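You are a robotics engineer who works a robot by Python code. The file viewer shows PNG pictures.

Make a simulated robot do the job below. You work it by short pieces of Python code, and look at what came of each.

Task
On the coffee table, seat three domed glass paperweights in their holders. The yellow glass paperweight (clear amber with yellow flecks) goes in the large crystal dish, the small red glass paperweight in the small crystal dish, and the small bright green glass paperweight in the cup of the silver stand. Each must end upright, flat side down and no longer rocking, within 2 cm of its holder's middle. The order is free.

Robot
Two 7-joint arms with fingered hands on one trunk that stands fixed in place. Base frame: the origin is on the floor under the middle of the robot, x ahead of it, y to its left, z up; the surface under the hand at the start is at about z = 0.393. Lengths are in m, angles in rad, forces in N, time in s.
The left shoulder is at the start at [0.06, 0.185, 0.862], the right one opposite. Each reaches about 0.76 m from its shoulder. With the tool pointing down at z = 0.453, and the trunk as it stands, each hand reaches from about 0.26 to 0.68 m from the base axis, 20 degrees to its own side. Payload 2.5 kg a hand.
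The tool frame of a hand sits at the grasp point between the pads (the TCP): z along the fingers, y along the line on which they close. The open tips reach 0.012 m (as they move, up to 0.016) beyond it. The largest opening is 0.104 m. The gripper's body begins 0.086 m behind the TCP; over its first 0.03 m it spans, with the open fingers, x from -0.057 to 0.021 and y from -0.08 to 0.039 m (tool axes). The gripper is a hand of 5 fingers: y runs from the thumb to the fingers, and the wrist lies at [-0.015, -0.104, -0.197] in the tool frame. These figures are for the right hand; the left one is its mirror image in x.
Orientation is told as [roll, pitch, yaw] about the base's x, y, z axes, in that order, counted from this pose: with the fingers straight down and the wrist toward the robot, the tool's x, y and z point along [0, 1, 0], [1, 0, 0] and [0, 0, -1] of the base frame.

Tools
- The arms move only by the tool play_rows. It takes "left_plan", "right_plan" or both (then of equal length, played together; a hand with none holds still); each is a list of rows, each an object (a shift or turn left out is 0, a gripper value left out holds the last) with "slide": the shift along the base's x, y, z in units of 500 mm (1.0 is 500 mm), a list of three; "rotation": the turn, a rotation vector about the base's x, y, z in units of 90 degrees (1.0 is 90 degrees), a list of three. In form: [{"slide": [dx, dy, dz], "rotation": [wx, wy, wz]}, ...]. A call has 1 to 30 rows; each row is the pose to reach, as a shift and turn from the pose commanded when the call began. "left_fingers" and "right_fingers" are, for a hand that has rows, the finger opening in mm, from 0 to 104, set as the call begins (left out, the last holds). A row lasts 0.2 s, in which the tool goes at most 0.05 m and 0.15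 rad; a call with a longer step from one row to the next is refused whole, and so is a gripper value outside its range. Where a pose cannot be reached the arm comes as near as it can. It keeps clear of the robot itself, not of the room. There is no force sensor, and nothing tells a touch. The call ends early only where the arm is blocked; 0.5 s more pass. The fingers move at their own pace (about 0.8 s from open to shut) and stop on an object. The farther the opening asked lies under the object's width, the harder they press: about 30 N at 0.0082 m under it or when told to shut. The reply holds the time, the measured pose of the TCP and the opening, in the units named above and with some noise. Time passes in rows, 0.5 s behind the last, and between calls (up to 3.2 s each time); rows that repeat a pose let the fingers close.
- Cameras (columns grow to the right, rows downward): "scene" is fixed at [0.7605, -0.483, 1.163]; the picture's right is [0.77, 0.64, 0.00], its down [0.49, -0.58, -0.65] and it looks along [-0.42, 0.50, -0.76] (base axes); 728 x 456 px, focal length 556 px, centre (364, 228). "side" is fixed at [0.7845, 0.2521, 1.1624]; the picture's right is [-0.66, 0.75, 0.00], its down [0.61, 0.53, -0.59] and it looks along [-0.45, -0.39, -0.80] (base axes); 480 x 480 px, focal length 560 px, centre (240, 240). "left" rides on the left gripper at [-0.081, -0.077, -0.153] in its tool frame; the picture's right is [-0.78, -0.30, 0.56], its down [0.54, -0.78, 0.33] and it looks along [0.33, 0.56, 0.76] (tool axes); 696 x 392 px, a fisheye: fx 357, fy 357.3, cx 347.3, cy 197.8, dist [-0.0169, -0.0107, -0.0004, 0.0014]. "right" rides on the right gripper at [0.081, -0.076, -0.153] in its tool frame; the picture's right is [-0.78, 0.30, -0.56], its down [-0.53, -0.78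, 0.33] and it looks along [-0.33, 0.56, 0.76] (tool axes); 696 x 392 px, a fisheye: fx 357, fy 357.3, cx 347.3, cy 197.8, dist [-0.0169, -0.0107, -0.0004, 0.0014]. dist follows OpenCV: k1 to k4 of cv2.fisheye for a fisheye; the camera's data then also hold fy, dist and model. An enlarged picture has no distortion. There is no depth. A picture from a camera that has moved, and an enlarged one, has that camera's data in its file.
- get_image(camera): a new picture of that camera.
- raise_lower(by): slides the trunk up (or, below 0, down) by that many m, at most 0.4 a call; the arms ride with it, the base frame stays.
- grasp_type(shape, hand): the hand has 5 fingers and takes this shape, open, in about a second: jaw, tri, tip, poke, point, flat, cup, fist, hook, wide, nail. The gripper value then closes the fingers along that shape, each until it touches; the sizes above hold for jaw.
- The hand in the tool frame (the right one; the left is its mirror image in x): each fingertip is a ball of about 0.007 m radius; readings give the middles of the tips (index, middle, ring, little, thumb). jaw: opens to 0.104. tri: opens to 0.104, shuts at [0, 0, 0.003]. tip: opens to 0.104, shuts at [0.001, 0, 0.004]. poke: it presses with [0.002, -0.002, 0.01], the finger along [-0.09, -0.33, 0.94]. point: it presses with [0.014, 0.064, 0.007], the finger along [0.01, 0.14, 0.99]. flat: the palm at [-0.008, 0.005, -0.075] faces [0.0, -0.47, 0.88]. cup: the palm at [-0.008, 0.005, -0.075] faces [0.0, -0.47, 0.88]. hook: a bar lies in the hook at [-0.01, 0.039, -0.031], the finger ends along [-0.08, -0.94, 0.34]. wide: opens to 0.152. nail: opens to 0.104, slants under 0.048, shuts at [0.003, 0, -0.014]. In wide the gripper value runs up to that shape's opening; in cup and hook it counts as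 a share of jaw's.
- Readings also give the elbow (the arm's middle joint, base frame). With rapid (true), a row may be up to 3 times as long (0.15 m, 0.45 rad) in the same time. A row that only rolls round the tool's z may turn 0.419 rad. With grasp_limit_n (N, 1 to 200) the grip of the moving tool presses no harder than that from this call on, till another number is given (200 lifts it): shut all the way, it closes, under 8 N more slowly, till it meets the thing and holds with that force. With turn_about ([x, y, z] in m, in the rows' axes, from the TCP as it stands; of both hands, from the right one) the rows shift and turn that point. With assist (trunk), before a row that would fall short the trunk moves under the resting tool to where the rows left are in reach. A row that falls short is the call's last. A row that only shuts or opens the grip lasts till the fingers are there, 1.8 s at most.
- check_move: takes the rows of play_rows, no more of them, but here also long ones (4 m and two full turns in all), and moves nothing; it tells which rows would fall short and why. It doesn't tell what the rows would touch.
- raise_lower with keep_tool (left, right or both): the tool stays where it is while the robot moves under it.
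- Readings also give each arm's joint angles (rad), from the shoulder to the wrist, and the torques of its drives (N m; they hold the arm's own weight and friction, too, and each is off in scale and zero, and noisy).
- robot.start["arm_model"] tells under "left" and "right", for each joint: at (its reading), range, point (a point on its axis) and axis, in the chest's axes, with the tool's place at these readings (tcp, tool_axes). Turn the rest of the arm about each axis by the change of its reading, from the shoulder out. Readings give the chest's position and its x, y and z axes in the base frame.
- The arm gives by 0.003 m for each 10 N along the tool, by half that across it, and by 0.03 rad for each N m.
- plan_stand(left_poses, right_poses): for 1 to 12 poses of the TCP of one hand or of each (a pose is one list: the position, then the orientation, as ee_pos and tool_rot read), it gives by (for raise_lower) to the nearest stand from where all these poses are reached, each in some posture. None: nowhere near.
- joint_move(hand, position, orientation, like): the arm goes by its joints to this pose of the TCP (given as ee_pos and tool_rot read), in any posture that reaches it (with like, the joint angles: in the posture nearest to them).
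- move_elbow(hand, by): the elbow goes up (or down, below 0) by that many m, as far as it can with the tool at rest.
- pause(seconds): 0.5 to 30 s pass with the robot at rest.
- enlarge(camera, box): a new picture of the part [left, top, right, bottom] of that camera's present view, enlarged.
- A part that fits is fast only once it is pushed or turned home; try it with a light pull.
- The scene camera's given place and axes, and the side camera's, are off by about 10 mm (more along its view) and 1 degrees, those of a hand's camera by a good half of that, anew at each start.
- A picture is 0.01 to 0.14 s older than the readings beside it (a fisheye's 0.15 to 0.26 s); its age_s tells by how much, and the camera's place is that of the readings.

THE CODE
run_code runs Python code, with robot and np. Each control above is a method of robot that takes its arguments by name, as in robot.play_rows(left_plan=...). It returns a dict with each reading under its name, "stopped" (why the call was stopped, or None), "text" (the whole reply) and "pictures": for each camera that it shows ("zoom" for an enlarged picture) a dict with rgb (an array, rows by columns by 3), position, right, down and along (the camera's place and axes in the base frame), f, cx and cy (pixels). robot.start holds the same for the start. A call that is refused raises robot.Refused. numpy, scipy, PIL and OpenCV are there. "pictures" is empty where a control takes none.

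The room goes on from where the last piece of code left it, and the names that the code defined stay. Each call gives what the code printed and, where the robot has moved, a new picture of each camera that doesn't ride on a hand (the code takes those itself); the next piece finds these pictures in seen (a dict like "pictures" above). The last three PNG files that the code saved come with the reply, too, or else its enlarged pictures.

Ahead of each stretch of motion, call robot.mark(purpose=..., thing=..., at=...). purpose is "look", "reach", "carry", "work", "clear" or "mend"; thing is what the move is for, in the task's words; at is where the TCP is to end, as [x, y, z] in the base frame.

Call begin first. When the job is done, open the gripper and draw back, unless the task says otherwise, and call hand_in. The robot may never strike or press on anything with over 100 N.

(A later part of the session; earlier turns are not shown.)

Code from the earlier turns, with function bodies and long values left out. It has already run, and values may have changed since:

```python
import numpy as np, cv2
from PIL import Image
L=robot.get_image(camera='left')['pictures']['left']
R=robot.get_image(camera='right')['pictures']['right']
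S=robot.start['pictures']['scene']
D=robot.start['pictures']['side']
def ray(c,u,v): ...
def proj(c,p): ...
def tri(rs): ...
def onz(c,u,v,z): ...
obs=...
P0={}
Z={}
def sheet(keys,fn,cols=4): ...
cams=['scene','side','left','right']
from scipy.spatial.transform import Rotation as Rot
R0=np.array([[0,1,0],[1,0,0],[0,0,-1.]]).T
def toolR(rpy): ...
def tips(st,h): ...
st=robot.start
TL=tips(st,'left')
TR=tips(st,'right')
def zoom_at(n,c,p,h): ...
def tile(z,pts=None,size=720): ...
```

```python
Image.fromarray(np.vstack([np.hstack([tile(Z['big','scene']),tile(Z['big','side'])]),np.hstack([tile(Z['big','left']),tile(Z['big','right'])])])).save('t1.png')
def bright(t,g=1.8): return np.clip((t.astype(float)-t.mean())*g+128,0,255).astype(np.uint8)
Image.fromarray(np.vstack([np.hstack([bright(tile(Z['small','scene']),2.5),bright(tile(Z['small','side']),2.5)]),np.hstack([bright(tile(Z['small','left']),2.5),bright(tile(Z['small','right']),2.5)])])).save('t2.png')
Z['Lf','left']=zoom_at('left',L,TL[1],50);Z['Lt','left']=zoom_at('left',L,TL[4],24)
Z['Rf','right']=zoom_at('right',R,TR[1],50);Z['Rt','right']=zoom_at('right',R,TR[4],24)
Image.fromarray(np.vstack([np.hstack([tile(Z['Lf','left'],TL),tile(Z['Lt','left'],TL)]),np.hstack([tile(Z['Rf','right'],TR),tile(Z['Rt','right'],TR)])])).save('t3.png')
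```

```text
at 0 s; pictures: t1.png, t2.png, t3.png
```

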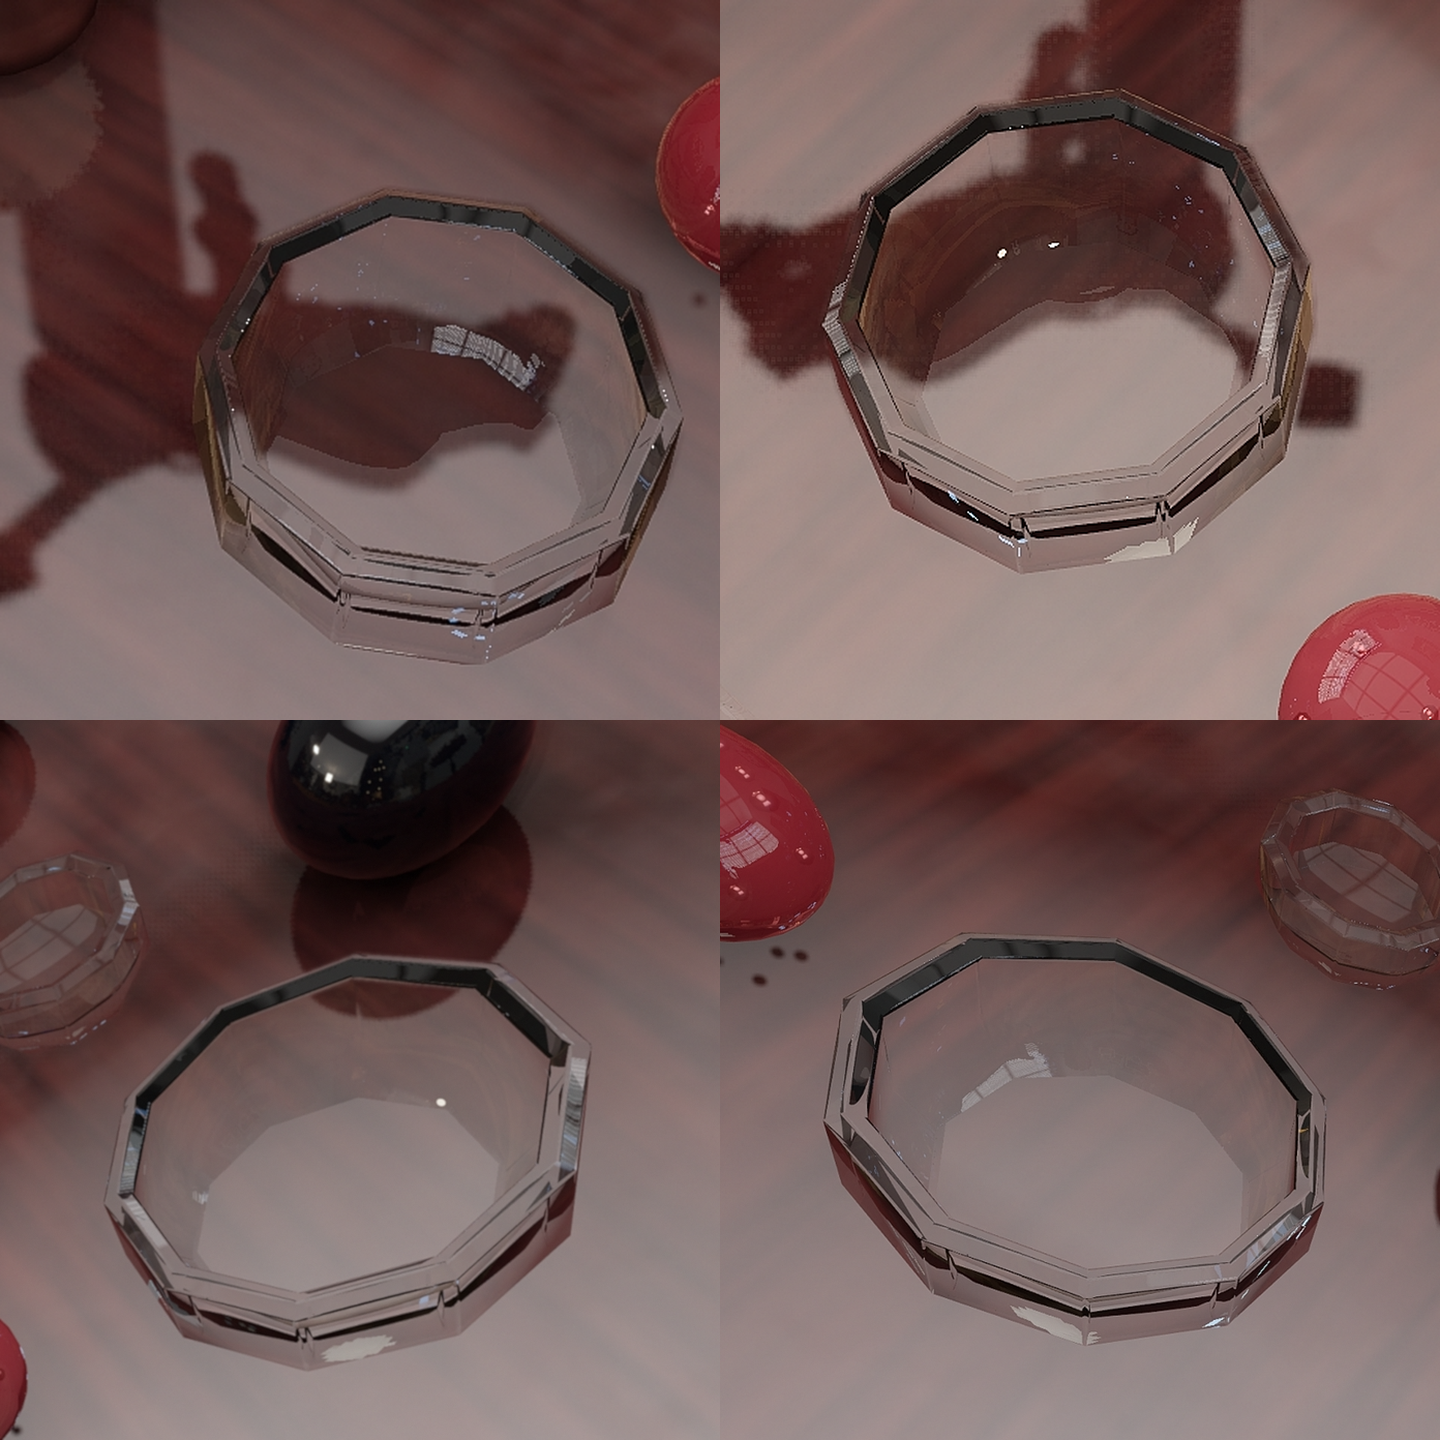

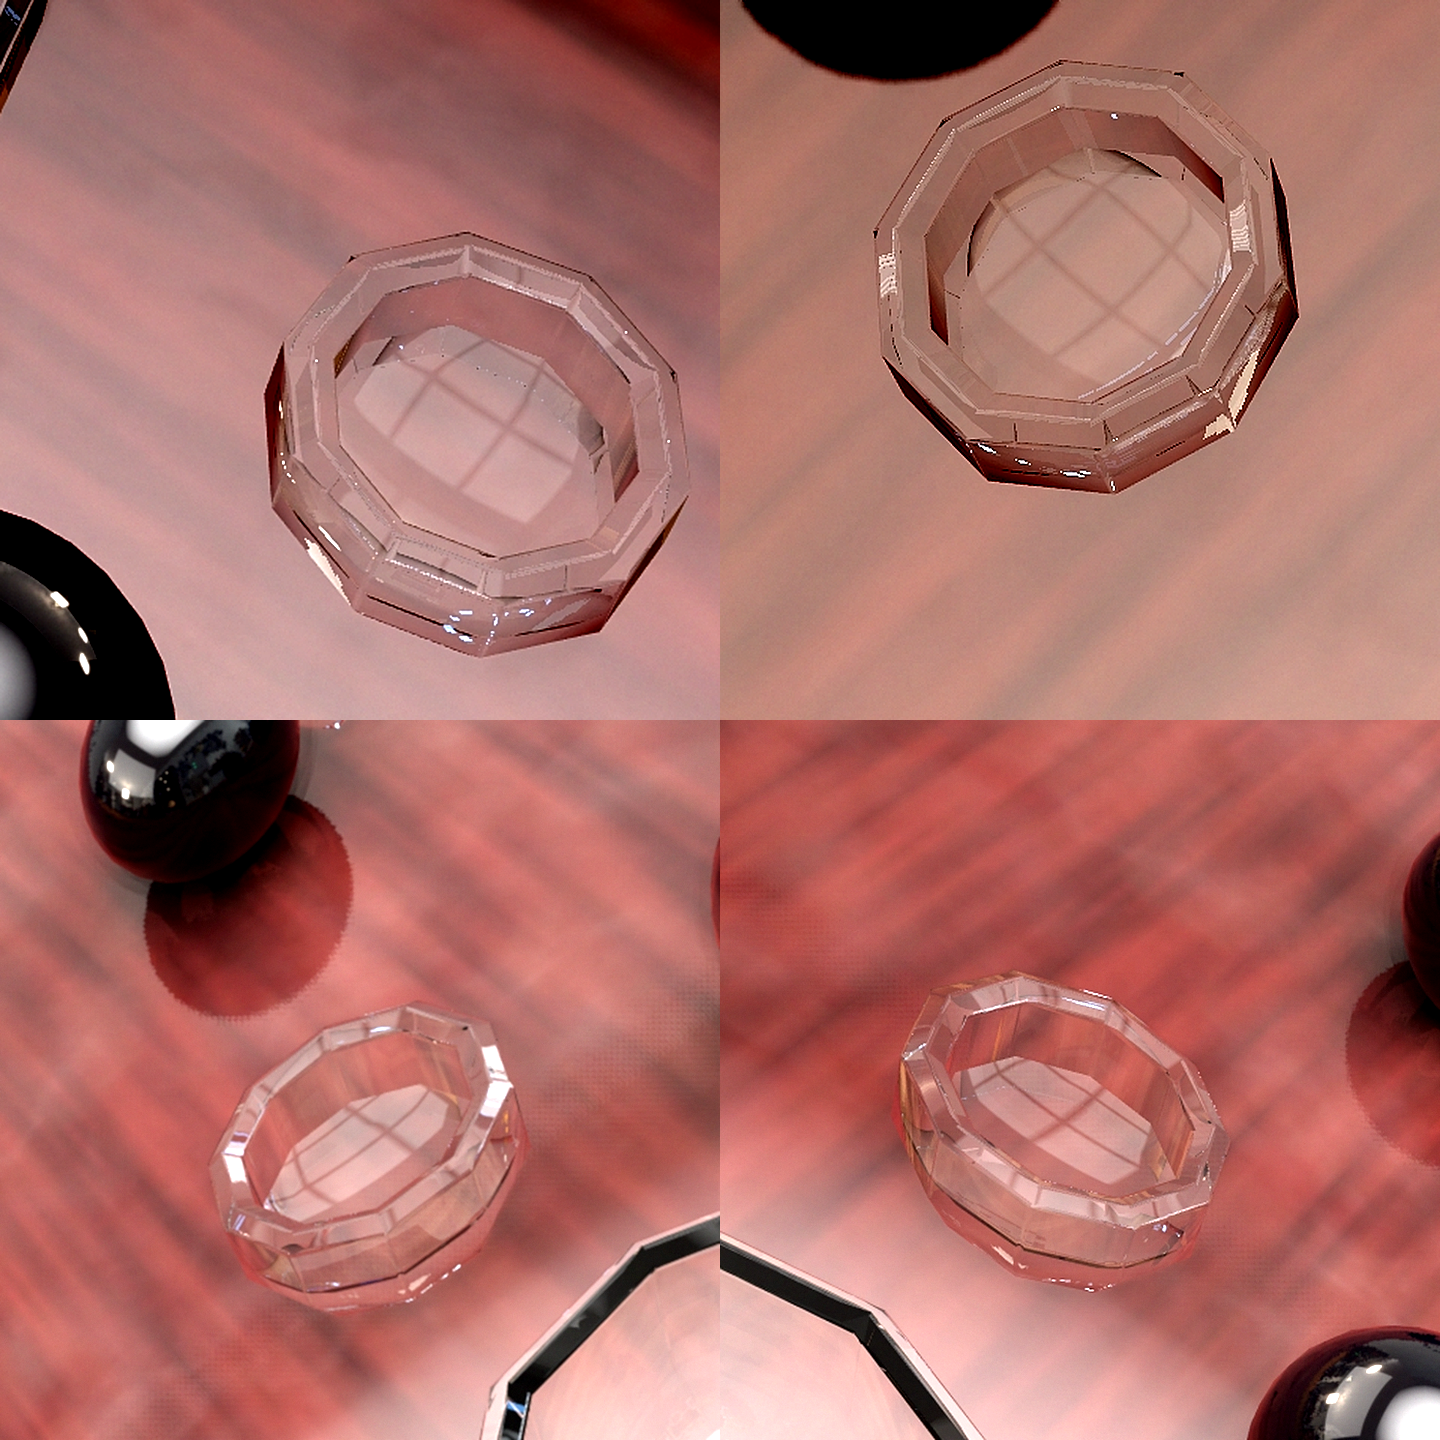

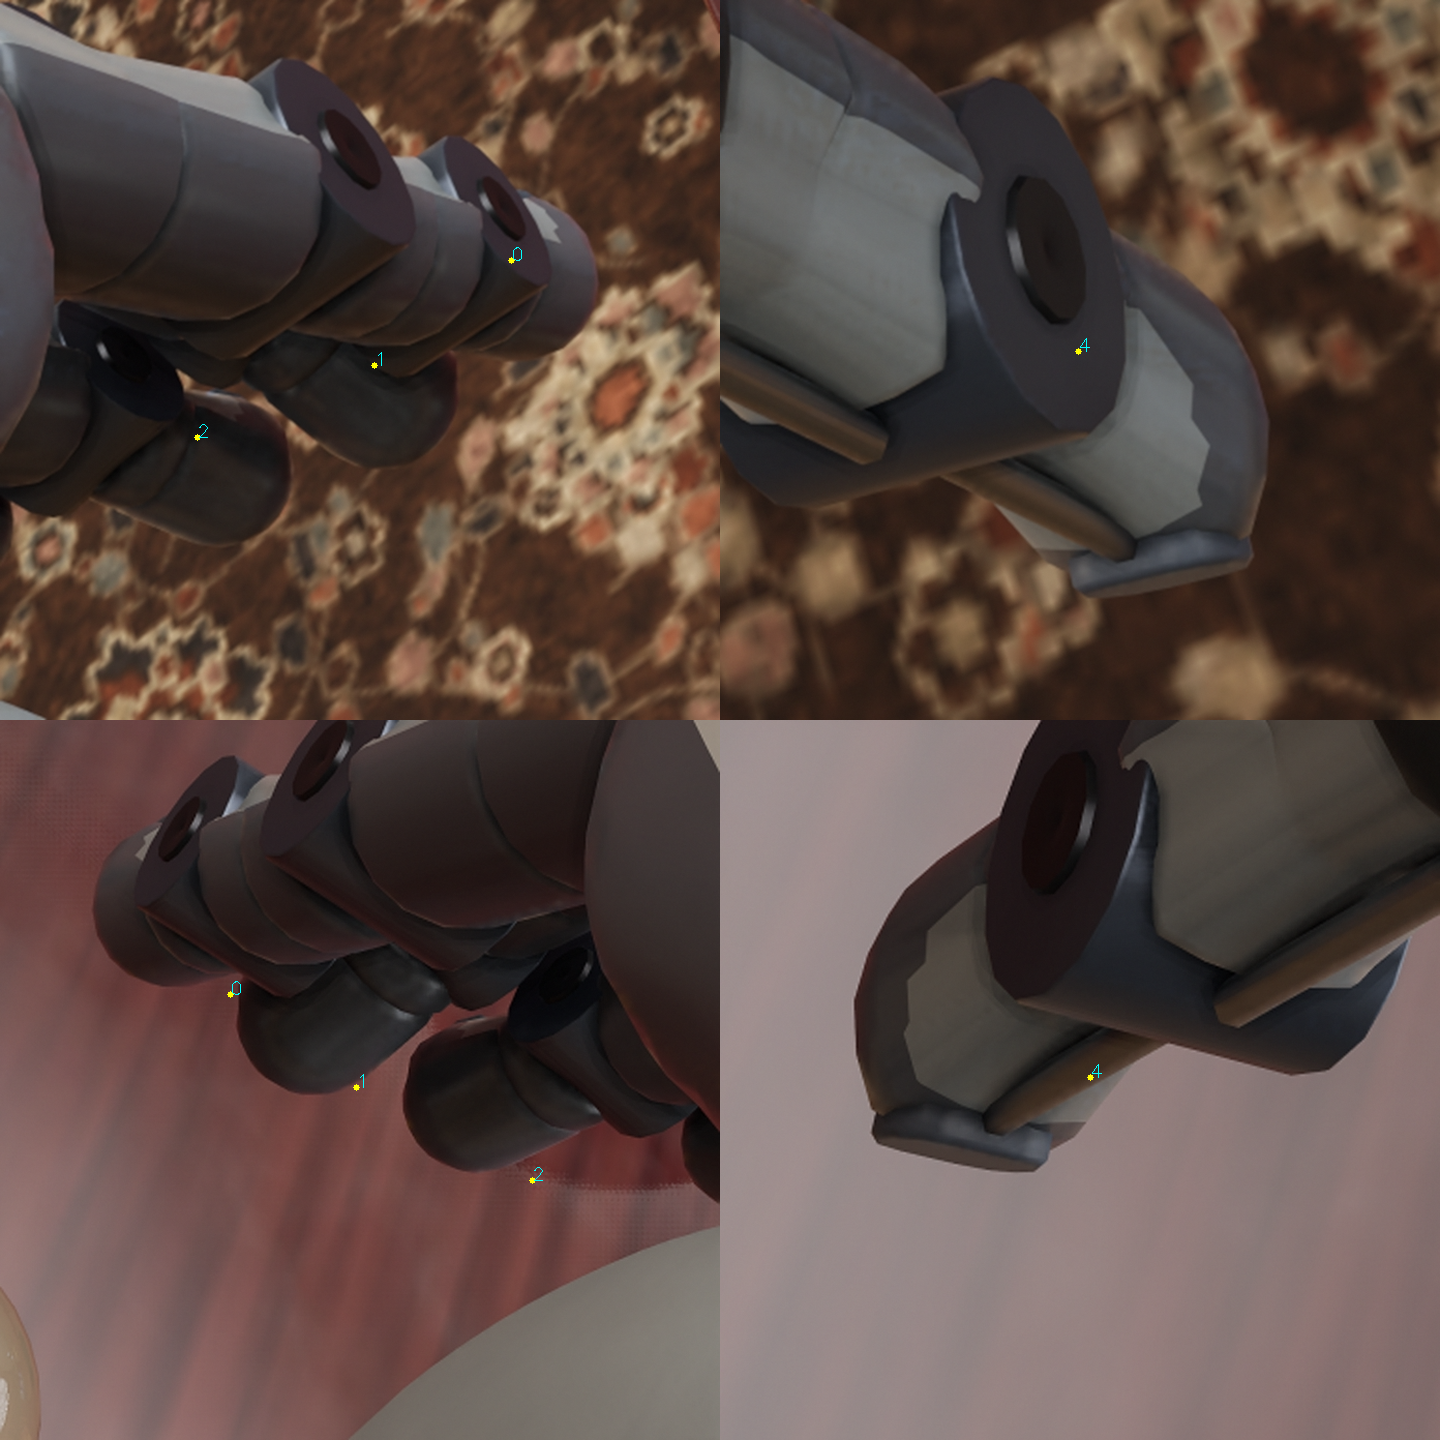

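```python
Image.fromarray(np.vstack([np.hstack([tile(Z['stand','scene']),tile(Z['stand','side'])]),np.hstack([tile(Z['stand','left']),tile(Z['stand','right'])])])).save('t1.png')
Z['yellow','scene']=robot.enlarge(camera='scene',box=[289,380,369,456])['pictures']['zoom']
Image.fromarray(np.vstack([np.hstack([tile(Z['yellow','scene']),tile(Z['yellow','side'])]),np.hstack([tile(Z['yellow','left']),tile(Z['yellow','right'])])])).save('t2.png')
for n,c in [('scene',S),('side',D),('left',L),('right',R)]:
    Z['blk1',n]=zoom_at(n,c,P0['blk1'],42)
Image.fromarray(np.vstack([np.hstack([tile(Z['blk1','scene']),tile(Z['blk1','side'])]),np.hstack([tile(Z['blk1','left']),tile(Z['blk1','right'])])])).save('t3.png')
```

```text
at 0 s; pictures: t1.png, t2.png, t3.png
```

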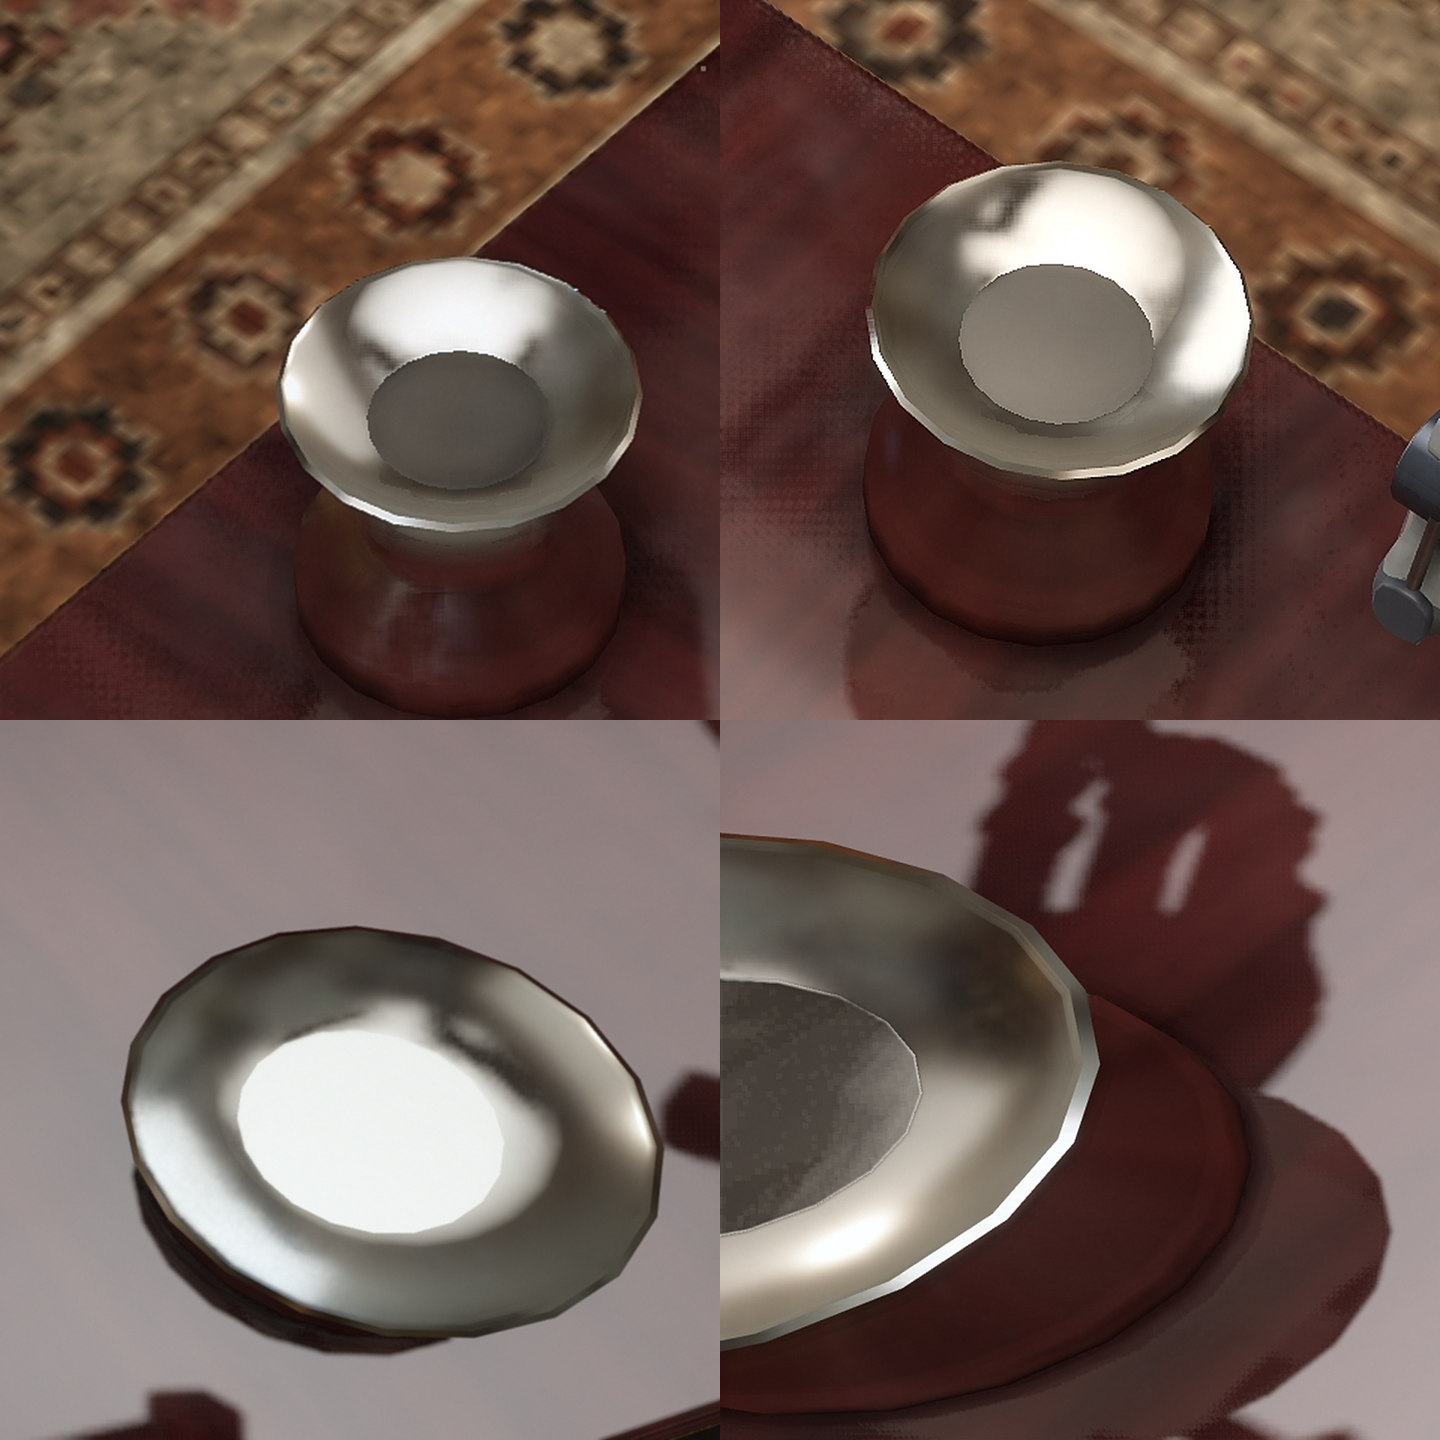

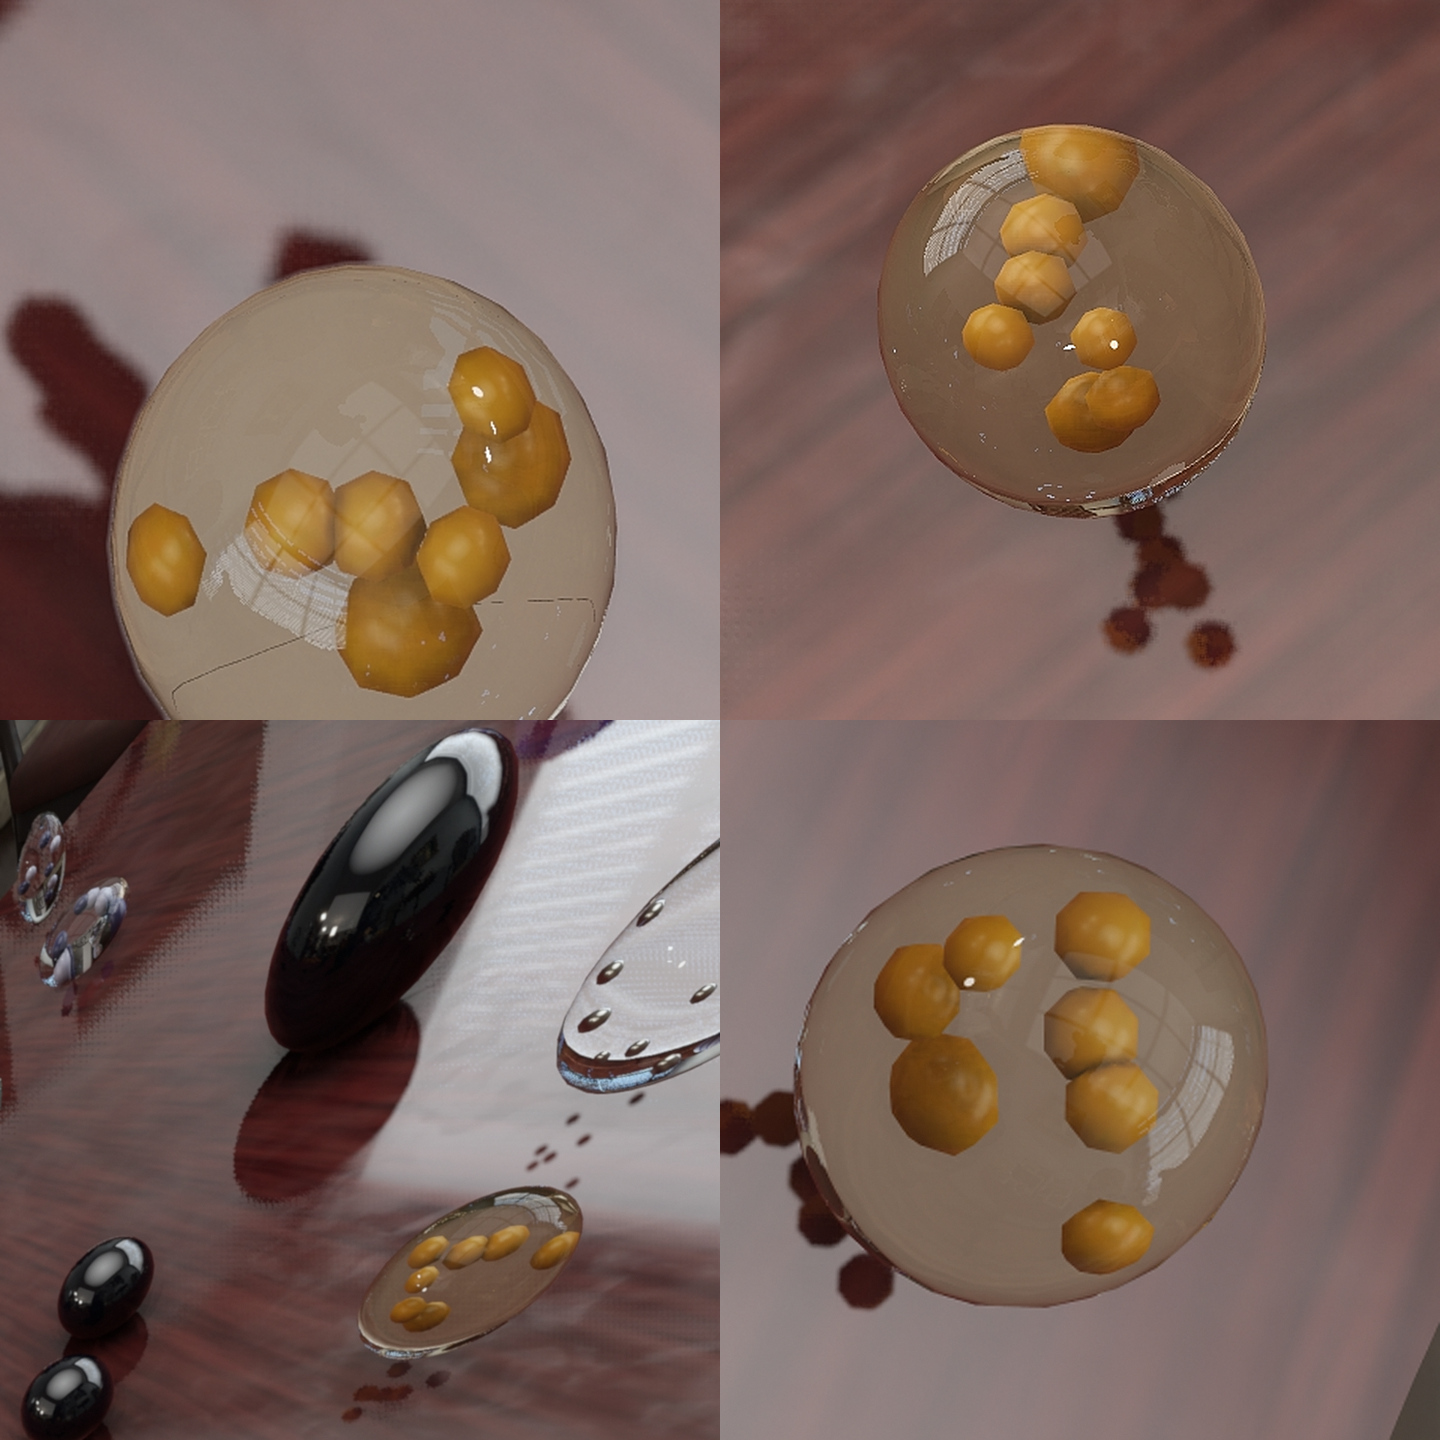

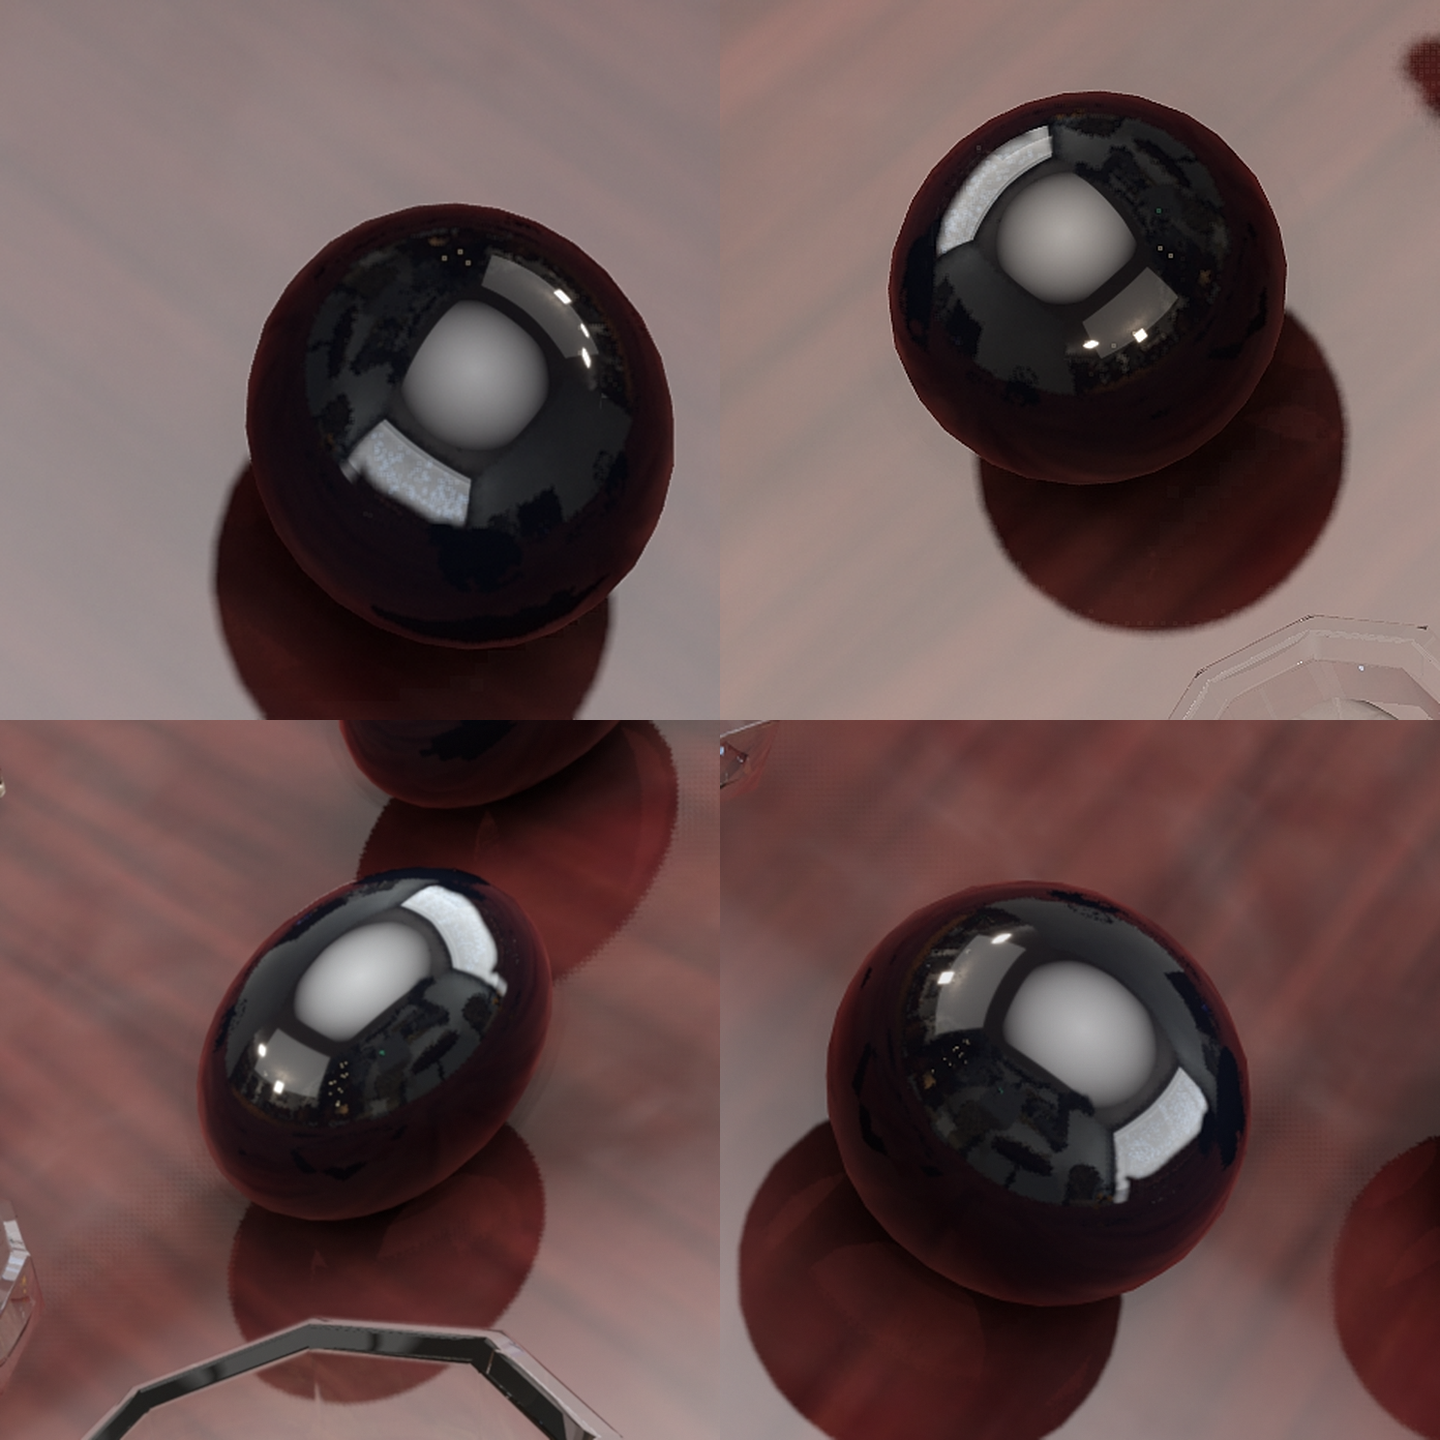

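```python
from scipy.optimize import least_squares
def tray(z,u,v,size=720):
    H,W=z['rgb'].shape[:2];x0=(W-H)//2
    return ray(z,x0+(u+0.5)*H/size,(v+0.5)*H/size)
def rays(key,pts,size=720,off=(0,0)):
    rs=[tray(Z[key],u-off[0],v-off[1],size) for u,v in pts]
    return (key[1],rs[0][0],np.array([r[1] for r in rs]))
OFF={'scene':(0,0),'side':(720,0),'left':(0,720),'right':(720,720)}
def rr(k,n,pts): return rays((k,n),pts,720,OFF[n])
def seg(z,col):
    im=cv2.GaussianBlur(z['rgb'],(0,0),1.0).astype(float);r,g,b=im[...,0],im[...,1],im[...,2]
    m=(g>r*1.08)&(g>b*1.15) if col=='green' else (r>g*1.9)&(r>100)
    m=cv2.morphologyEx(m.astype(np.uint8),cv2.MORPH_OPEN,np.ones((5,5),np.uint8))
    cs,_=cv2.findContours(m,cv2.RETR_EXTERNAL,cv2.CHAIN_APPROX_NONE)
    c=max(cs,key=cv2.contourArea);return cv2.convexHull(c)[:,0]
sph={}
sph['green']=[rays(('green','scene'),[(220,255),(313,166),(409,258),(315,354),(246,193),(380,192),(382,325),(249,328)],480),
 rays(('green','side'),[(595,200),(703,88),(818,203),(708,312),(628,120),(784,119),(787,279),(627,279)],480,(480,0)),
 rays(('green','left'),[(1089,285),(1212,161),(1358,295),(1237,419),(1122,196),(1314,197),(1322,385),(1134,383)],480,(960,0))]
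sph['red']=[rays(('red','scene'),[(218,752),(318,656),(421,757),(322,856),(246,686),(390,685),(392,827),(249,826)],480,(0,480)),
 rays(('red','side'),[(590,666),(705,550),(817,665),(703,783),(624,584),(784,583),(783,748),(623,749)],480,(480,480)),
 rays(('red','left'),[(1107,768),(1228,651),(1342,760),(1220,877)],480,(960,480)),
 rays(('red','right'),[(1609,726),(1667,682),(1784,774),(1727,817)],480,(1440,480))]
sph['yellow']=[rr('yellow','scene',[(110,535),(365,265),(617,525),(185,345),(540,339),(130,650),(590,660)]),
 rr('yellow','side',[(878,310),(1068,124),(1267,322),(935,180),(1210,186),(930,455)]),
 rr('yellow','right',[(1040,844),(1269,1075),(1030,1307),(1202,912),(1200,1238),(865,915)]),
 rr('yellow','left',[(542,1186),(583,1222),(358,1325),(440,1218),(520,1312)])]
sph['blk1']=[rr('blk1','scene',[(246,415),(452,204),(675,435),(470,649),(305,268),(610,268),(615,585),(310,585)]),
 rr('blk1','side',[(889,290),(1095,91),(1287,275),(1083,484),(948,150),(1230,146),(950,430)]),
 rr('blk1','left',[(198,1095),(425,868),(553,995),(325,1220)]),
 rr('blk1','right',[(827,1080),(1030,880),(1250,1103),(1050,1305)])]
# polygons (name: n sides, obs)
poly={}
poly['bigrim']=[rr('big','scene',[(386,187),(527,206),(640,292),(683,417),(629,535),(228,485),(200,357),(260,241)]),
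 rr('big','side',[(976,106),(1122,88),(1246,146),(1308,262),(1282,400),(1166,500),(1012,515),(878,450),(823,325),(863,197)]),
 rr('big','left',[(355,953),(499,963),(590,1044),(577,1176),(457,1283),(297,1325),(163,1292),(104,1203),(126,1099),(220,1008)]),
 rr('big','right',[(963,932),(1119,939),(1250,1001),(1325,1099),(1324,1204),(1234,1280),(1085,1297),(926,1242),(824,1123),(843,1000)])]
poly['bigbelly']=[rr('big','scene',[(335,644),(485,665),(612,603),(220,543)]),rr('big','side',[(1022,574),(1172,553),(1284,458),(892,507)]),
 rr('big','left',[(308,1371),(460,1335),(570,1236),(184,1336)]),rr('big','right',[(1088,1346),(1228,1324),(1310,1250),(935,1294),(840,1185)])]
poly['bigfloor']=[rr('big','left',[(360,1098),(264,1132),(207,1189),(455,1106),(507,1168)]),rr('big','right',[(1115,1077),(1196,1115),(1242,1176),(1017,1077),(946,1123)])]
poly['biginner']=[rr('big','scene',[(390,215),(517,231),(617,308),(230,360)]),rr('big','side',[(986,133),(1116,117),(1225,168),(858,320),(890,210)]),
 rr('big','left',[(355,980),(480,988),(232,1028),(151,1104)]),rr('big','right',[(980,957),(1116,964),(1232,1019),(882,1015),(1298,1104)])]
poly['smallrim']=[rr('small','scene',[(467,232),(590,274),(676,372),(690,492),(350,258),(283,345)]),rr('small','side',[(1060,60),(1184,72),(1273,158),(940,123),(874,233),(882,356)]),
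 rr('small','left',[(411,1001),(483,1016),(319,1030)]),rr('small','right',[(1013,970),(1110,996),(932,993),(1229,1135)])]
poly['smallbelly']=[rr('small','scene',[(482,657),(600,632),(357,613),(272,505),(265,398)]),rr('small','side',[(1116,493),(1234,432),(1299,316),(986,480)])]
poly['smallinner']=[rr('small','scene',[(466,276),(570,310),(634,385),(640,470),(335,378),(385,297)]),rr('small','side',[(1060,108),(1162,116),(1222,177),(932,328),(925,238),(970,152)]),
 rr('small','left',[(403,1031),(460,1043),(332,1053),(272,1102)]),rr('small','right',[(1022,1000),(1100,1022),(966,1015),(1163,1074)])]
poly['smallfloor']=[rr('small','left',[(423,1085),(461,1108),(365,1094),(305,1135),(268,1190)]),rr('small','right',[(1015,1056),(1080,1074),(1135,1118),(964,1072)])]
circ={}
circ['standrim']=[rr('stand','scene',[(279,385),(478,257),(641,395),(458,531),(345,514),(570,511),(295,338),(360,280),(580,289)]),
 rr('stand','side',[(870,315),(1060,161),(1252,322),(1060,479),(905,218),(1215,226),(1205,427),(905,412)]),
 rr('stand','left',[(122,1102),(131,1045),(213,956),(356,926),(520,972),(641,1079),(663,1148),(624,1273),(472,1337),(305,1316),(173,1227)]),
 rr('stand','right',[(822,841),(945,875),(1035,928),(1087,993),(1099,1064),(1074,1142),(1005,1220),(898,1288),(760,1340)])]
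circ['standfloor']=[rr('stand','scene',[(367,420),(460,351),(549,420),(458,489)]),rr('stand','side',[(959,343),(1055,264),(1154,343),(1058,424)]),
 rr('stand','left',[(237,1115),(345,1029),(504,1143),(395,1233),(268,1050),(465,1068),(473,1211),(277,1195)]),rr('stand','right',[(775,980),(840,994),(888,1022),(915,1056),(922,1092),(908,1133),(872,1172),(818,1205),(748,1232)])]
circ['standbase']=[rr('stand','scene',[(294,580),(626,580),(460,718),(345,680),(580,677)]),rr('stand','side',[(863,485),(1040,646),(1215,490),(915,605),(1165,603)]),
 rr('stand','right',[(1180,1040),(1240,1098),(1251,1165),(1222,1240),(1150,1315),(1040,1378),(900,1412)]),rr('stand','left',[(390,1355),(270,1337),(160,1250)])]
tipobs=[(rays(('TL','scene'),[(255,322),(630,522)]),TL[[4,0]]),
 (rays(('TR','scene'),[(315,515),(433,528),(530,465),(620,372)]),TR[[3,2,1,0]]),
 (rays(('TL','side'),[(140,277),(232,345),(320,395),(440,368)]),TL[[0,1,2,3]]),
 (rays(('TR','side'),[(510,272),(160,543),(102,520)]),TR[[4,0,1]]),
 (rays(('Lf','left'),[(518,275),(382,390),(216,468)]),TL[[0,1,2]]),(rays(('Lt','left'),[(395,410)]),TL[[4]]),
 (rays(('Rf','right'),[(172,183),(314,297),(478,373)]),TR[[0,1,2]]),(rays(('Rt','right'),[(285,280)]),TR[[4]])]
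par={}
for n in cams: par['c_'+n]=np.zeros(6)
for k in sph: par[k]=np.r_[P0[k],0.03]
par['big']=np.r_[P0['big'][:2],0.];par['small']=np.r_[P0['small'][:2],0.];par['stand']=P0['stand'][:2].copy()
for k,v in dict(bigrim=(.057,.435),bigbelly=(.058,.41),bigfloor=(.04,.40),biginner=(.05,.43),smallrim=(.036,.42),smallbelly=(.037,.40),smallinner=(.027,.42),smallfloor=(.025,.40),standrim=(.032,.45),standfloor=(.016,.44),standbase=(.032,.395)).items(): par[k]=np.array(v)
keys=list(par);sizes=[len(par[k]) for k in keys]
def unpack(x):
    o={};i=0
    for k,s in zip(keys,sizes): o[k]=x[i:i+s];i+=s
    return o
def cor(p,ob):
    n,o,d=ob;c=p['c_'+n]
    return o+c[:3],Rot.from_rotvec(c[3:]).apply(d)
def res(x,usepoly=True,verbose=False):
    p=unpack(x);out={}
    for n in cams:
        s=(0.008,0.013) if n in('scene','side') else (0.004,0.008)
        out['pr'+n]=np.r_[p['c_'+n][:3]/s[0],p['c_'+n][3:]/s[1]]
    for k,obs_ in sph.items():
        for ob in obs_:
            o,d=cor(p,ob);out[k+ob[0]]=(np.linalg.norm(np.cross(p[k][:3]-o,d),axis=1)-p[k][3])/0.0005
    for k,obs_ in list(poly.items())+list(circ.items()):
        base='big' if k.startswith('big') else 'small' if k.startswith('small') else 'stand'
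        for ob in obs_:
            o,d=cor(p,ob);r,z=p[k];q=(o+d*((z-o[2])/d[:,2])[:,None])[:,:2]-p[base][:2]
            e=(np.linalg.norm(q,axis=1)-r)/0.0006
            if k in poly and usepoly:
                a=np.arctan2(q[:,1],q[:,0])-p[base][2];a=(a+np.pi/10)%(np.pi/5)-np.pi/10
                e=np.r_[e,a*r/0.0006]
            out[k+ob[0]]=e
    for i,(ob,P) in enumerate(tipobs):
        o,d=cor(p,ob);out['tip%d'%i]=(np.cross(P-o,d)/(0.0013 if ob[0] in('scene','side') else 0.0008)).ravel()
    if verbose:
        for k,v in out.items(): print(k,round(float(np.sqrt(np.mean(v**2))),2),end='; ')
    return np.concatenate(list(out.values()))
x0=np.concatenate([par[k] for k in keys])
s1=least_squares(res,x0,args=(False,),loss='soft_l1',x_scale=0.01)
p=unpack(s1.x.copy())
for b in('big','small'):
    o,d=cor(p,poly[b+'rim'][1]);q=(o+d*((p[b+'rim'][1]-o[2])/d[:,2])[:,None])[:,:2]-p[b][:2]
    p[b][2]=np.angle(np.exp(10j*np.arctan2(q[:,1],q[:,0])).mean())/10
s2=least_squares(res,np.concatenate([p[k] for k in keys]),loss='soft_l1',x_scale=0.01)
FIT=unpack(s2.x);res(s2.x,verbose=True);print()
sd=unpack(np.sqrt(np.diag(np.linalg.inv(s2.jac.T@s2.jac))))
for k in keys: print(k,FIT[k].round(4),sd[k].round(4))
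```

```text
prscene 1.47; prside 0.65; prleft 1.01; prright 0.77; greenscene 0.33; greenside 0.49; greenleft 0.51; redscene 0.24; redside 0.31; redleft 0.12; redright 0.39; yellowscene 0.48; yellowside 1.13; yellowright 0.58; yellowleft 1.44; blk1scene 1.0; blk1side 0.57; blk1left 0.84; blk1right 0.48; bigrimscene 1.04; bigrimside 0.74; bigrimleft 0.95; bigrimright 0.77; bigbellyscene 0.82; bigbellyside 0.4; bigbellyleft 0.26; bigbellyright 0.67; bigfloorleft 1.4; bigfloorright 1.45; biginnerscene 0.63; biginnerside 0.52; biginnerleft 0.96; biginnerright 0.67; smallrimscene 0.5; smallrimside 0.72; smallrimleft 2.04; smallrimright 0.87; smallbellyscene 0.56; smallbellyside 0.6; smallinnerscene 1.59; smallinnerside 0.64; smallinnerleft 0.99; smallinnerright 0.8; smallfloorleft 2.88; smallfloorright 1.28; standrimscene 1.46; standrimside 0.81; standrimleft 0.34; standrimright 0.18; standfloorscene 0.58; standfloorside 0.27; standfloorleft 0.64; standfloorright 0.14; standbasescene 0.56; standbaseside 0.88; standbaseright 0.43; standbaseleft 4.96; tip0 0.49; tip1 0.81; tip2 0.4; tip3 0.46; tip4 0.54; tip5 0.33; tip6 0.82; tip7 1.09; 
c_scene [-0.0172  0.0116 -0.015  -0.0042  0.0179  0.0117] [0.0022 0.0017 0.002  0.0026 0.0031 0.0019]
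c_side [ 0.0002  0.0092  0.0069  0.0026  0.0005 -0.0089] [0.0022 0.0019 0.002  0.0026 0.0033 0.002 ]
c_left [ 0.0015  0.0001 -0.0017  0.0124 -0.0035 -0.0143] [0.0007 0.0009 0.0008 0.0027 0.003  0.002 ]
c_right [-0.0027 -0.0061 -0.0007 -0.0054  0.0024 -0.0036] [0.0008 0.001  0.0006 0.0028 0.0029 0.002 ]
green [0.4269 0.1059 0.4181 0.0273] [0.0007 0.0006 0.001  0.0001]
red [0.5516 0.055  0.4178 0.0266] [0.0008 0.0005 0.0009 0.0001]
yellow [ 0.5253 -0.3034  0.432   0.0347] [0.0008 0.0007 0.001  0.0002]
blk1 [ 0.6387 -0.1518  0.4259  0.0331] [0.0008 0.0006 0.001  0.0002]
big [ 0.5324 -0.0607 -0.09  ] [0.0007 0.0005 0.0025]
small [ 0.6734 -0.0538  0.3006] [0.0009 0.0006 0.0043]
stand [ 0.3519 -0.0066] [0.0006 0.0005]
bigrim [0.055 0.443] [0.0002 0.0008]
bigbelly [0.0548 0.4136] [0.0002 0.0009]
bigfloor [0.0379 0.4017] [0.0004 0.0011]
biginner [0.0476 0.4422] [0.0003 0.0009]
smallrim [0.0318 0.4239] [0.0002 0.001 ]
smallbelly [0.0318 0.4056] [0.0003 0.0012]
smallinner [0.0241 0.4235] [0.0002 0.001 ]
smallfloor [0.0218 0.4096] [0.0005 0.0012]
standrim [0.0338 0.451 ] [0.0001 0.0009]
standfloor [0.0172 0.4431] [0.0001 0.0009]
standbase [0.0325 0.3945] [0.0003 0.0012]
at 0 s; pictures: none, as the robot has not moved
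```

```python
def fixcam(c,n):
    c=dict(c);k=FIT['c_'+n];Rc=Rot.from_rotvec(k[3:])
    c['position']=np.array(c['position'])+k[:3]
    for a in('right','down','along'): c[a]=Rc.apply(c[a])
    return c
def rectify(z,ctr,half,size=600):
    # virtual camera looking at ctr, with world-up up
    o=z['position'];a=ctr-o;dist=np.linalg.norm(a);a/=dist
    r=np.cross(a,[0,0,1.]);r/=np.linalg.norm(r);dn=np.cross(a,r)
    g=(np.arange(size)+0.5-size/2)*2*half/size
    X,Y=np.meshgrid(g,g)
    P=ctr+X.reshape(-1,1)*r+Y.reshape(-1,1)*dn
    uv=proj(z,P).reshape(size,size,2).astype(np.float32)-0.5
    im=cv2.remap(z['rgb'],uv[...,0],uv[...,1],cv2.INTER_CUBIC)
    return dict(rgb=im,position=o,right=r,down=dn,along=a,f=dist*size/(2*half),cx=size/2,cy=size/2)
Sf,Df,Lf,Rf=[fixcam(c,n) for c,n in[(S,'scene'),(D,'side'),(L,'left'),(R,'right')]]
CF=dict(scene=Sf,side=Df,left=Lf,right=Rf)
rows=[]
for k in['red','green','yellow']:
    row=[]
    for n in cams:
        u,v=proj(CF[n],FIT[k][:3]);H,W=CF[n]['rgb'].shape[:2]
        if not(0<u<W and 0<v<H): row.append(np.zeros((480,480,3),np.uint8));continue
        z=fixcam(zoom_at(n,CF[n],FIT[k][:3],36 if not(k=='yellow' and n=='left') else 26),n)
        q=rectify(z,FIT[k][:3],FIT[k][3]*1.3,480);im=q['rgb'].copy()
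        Z['rect',k,n]=q
        for a in np.arange(0,360,6):
            cv2.circle(im,(int(240+240/1.3*np.cos(np.radians(a))),int(240+240/1.3*np.sin(np.radians(a)))),1,(0,255,255),-1)
        cv2.putText(im,'%s %s el %.0f'%(k,n,np.degrees(np.arcsin(-q['along'][2]))),(5,20),0,0.6,(255,255,255),1)
        row.append(im)
    rows.append(np.hstack(row))
Image.fromarray(np.vstack(rows)).save('t1.png')
```

```text
at 0 s; pictures: t1.png
```

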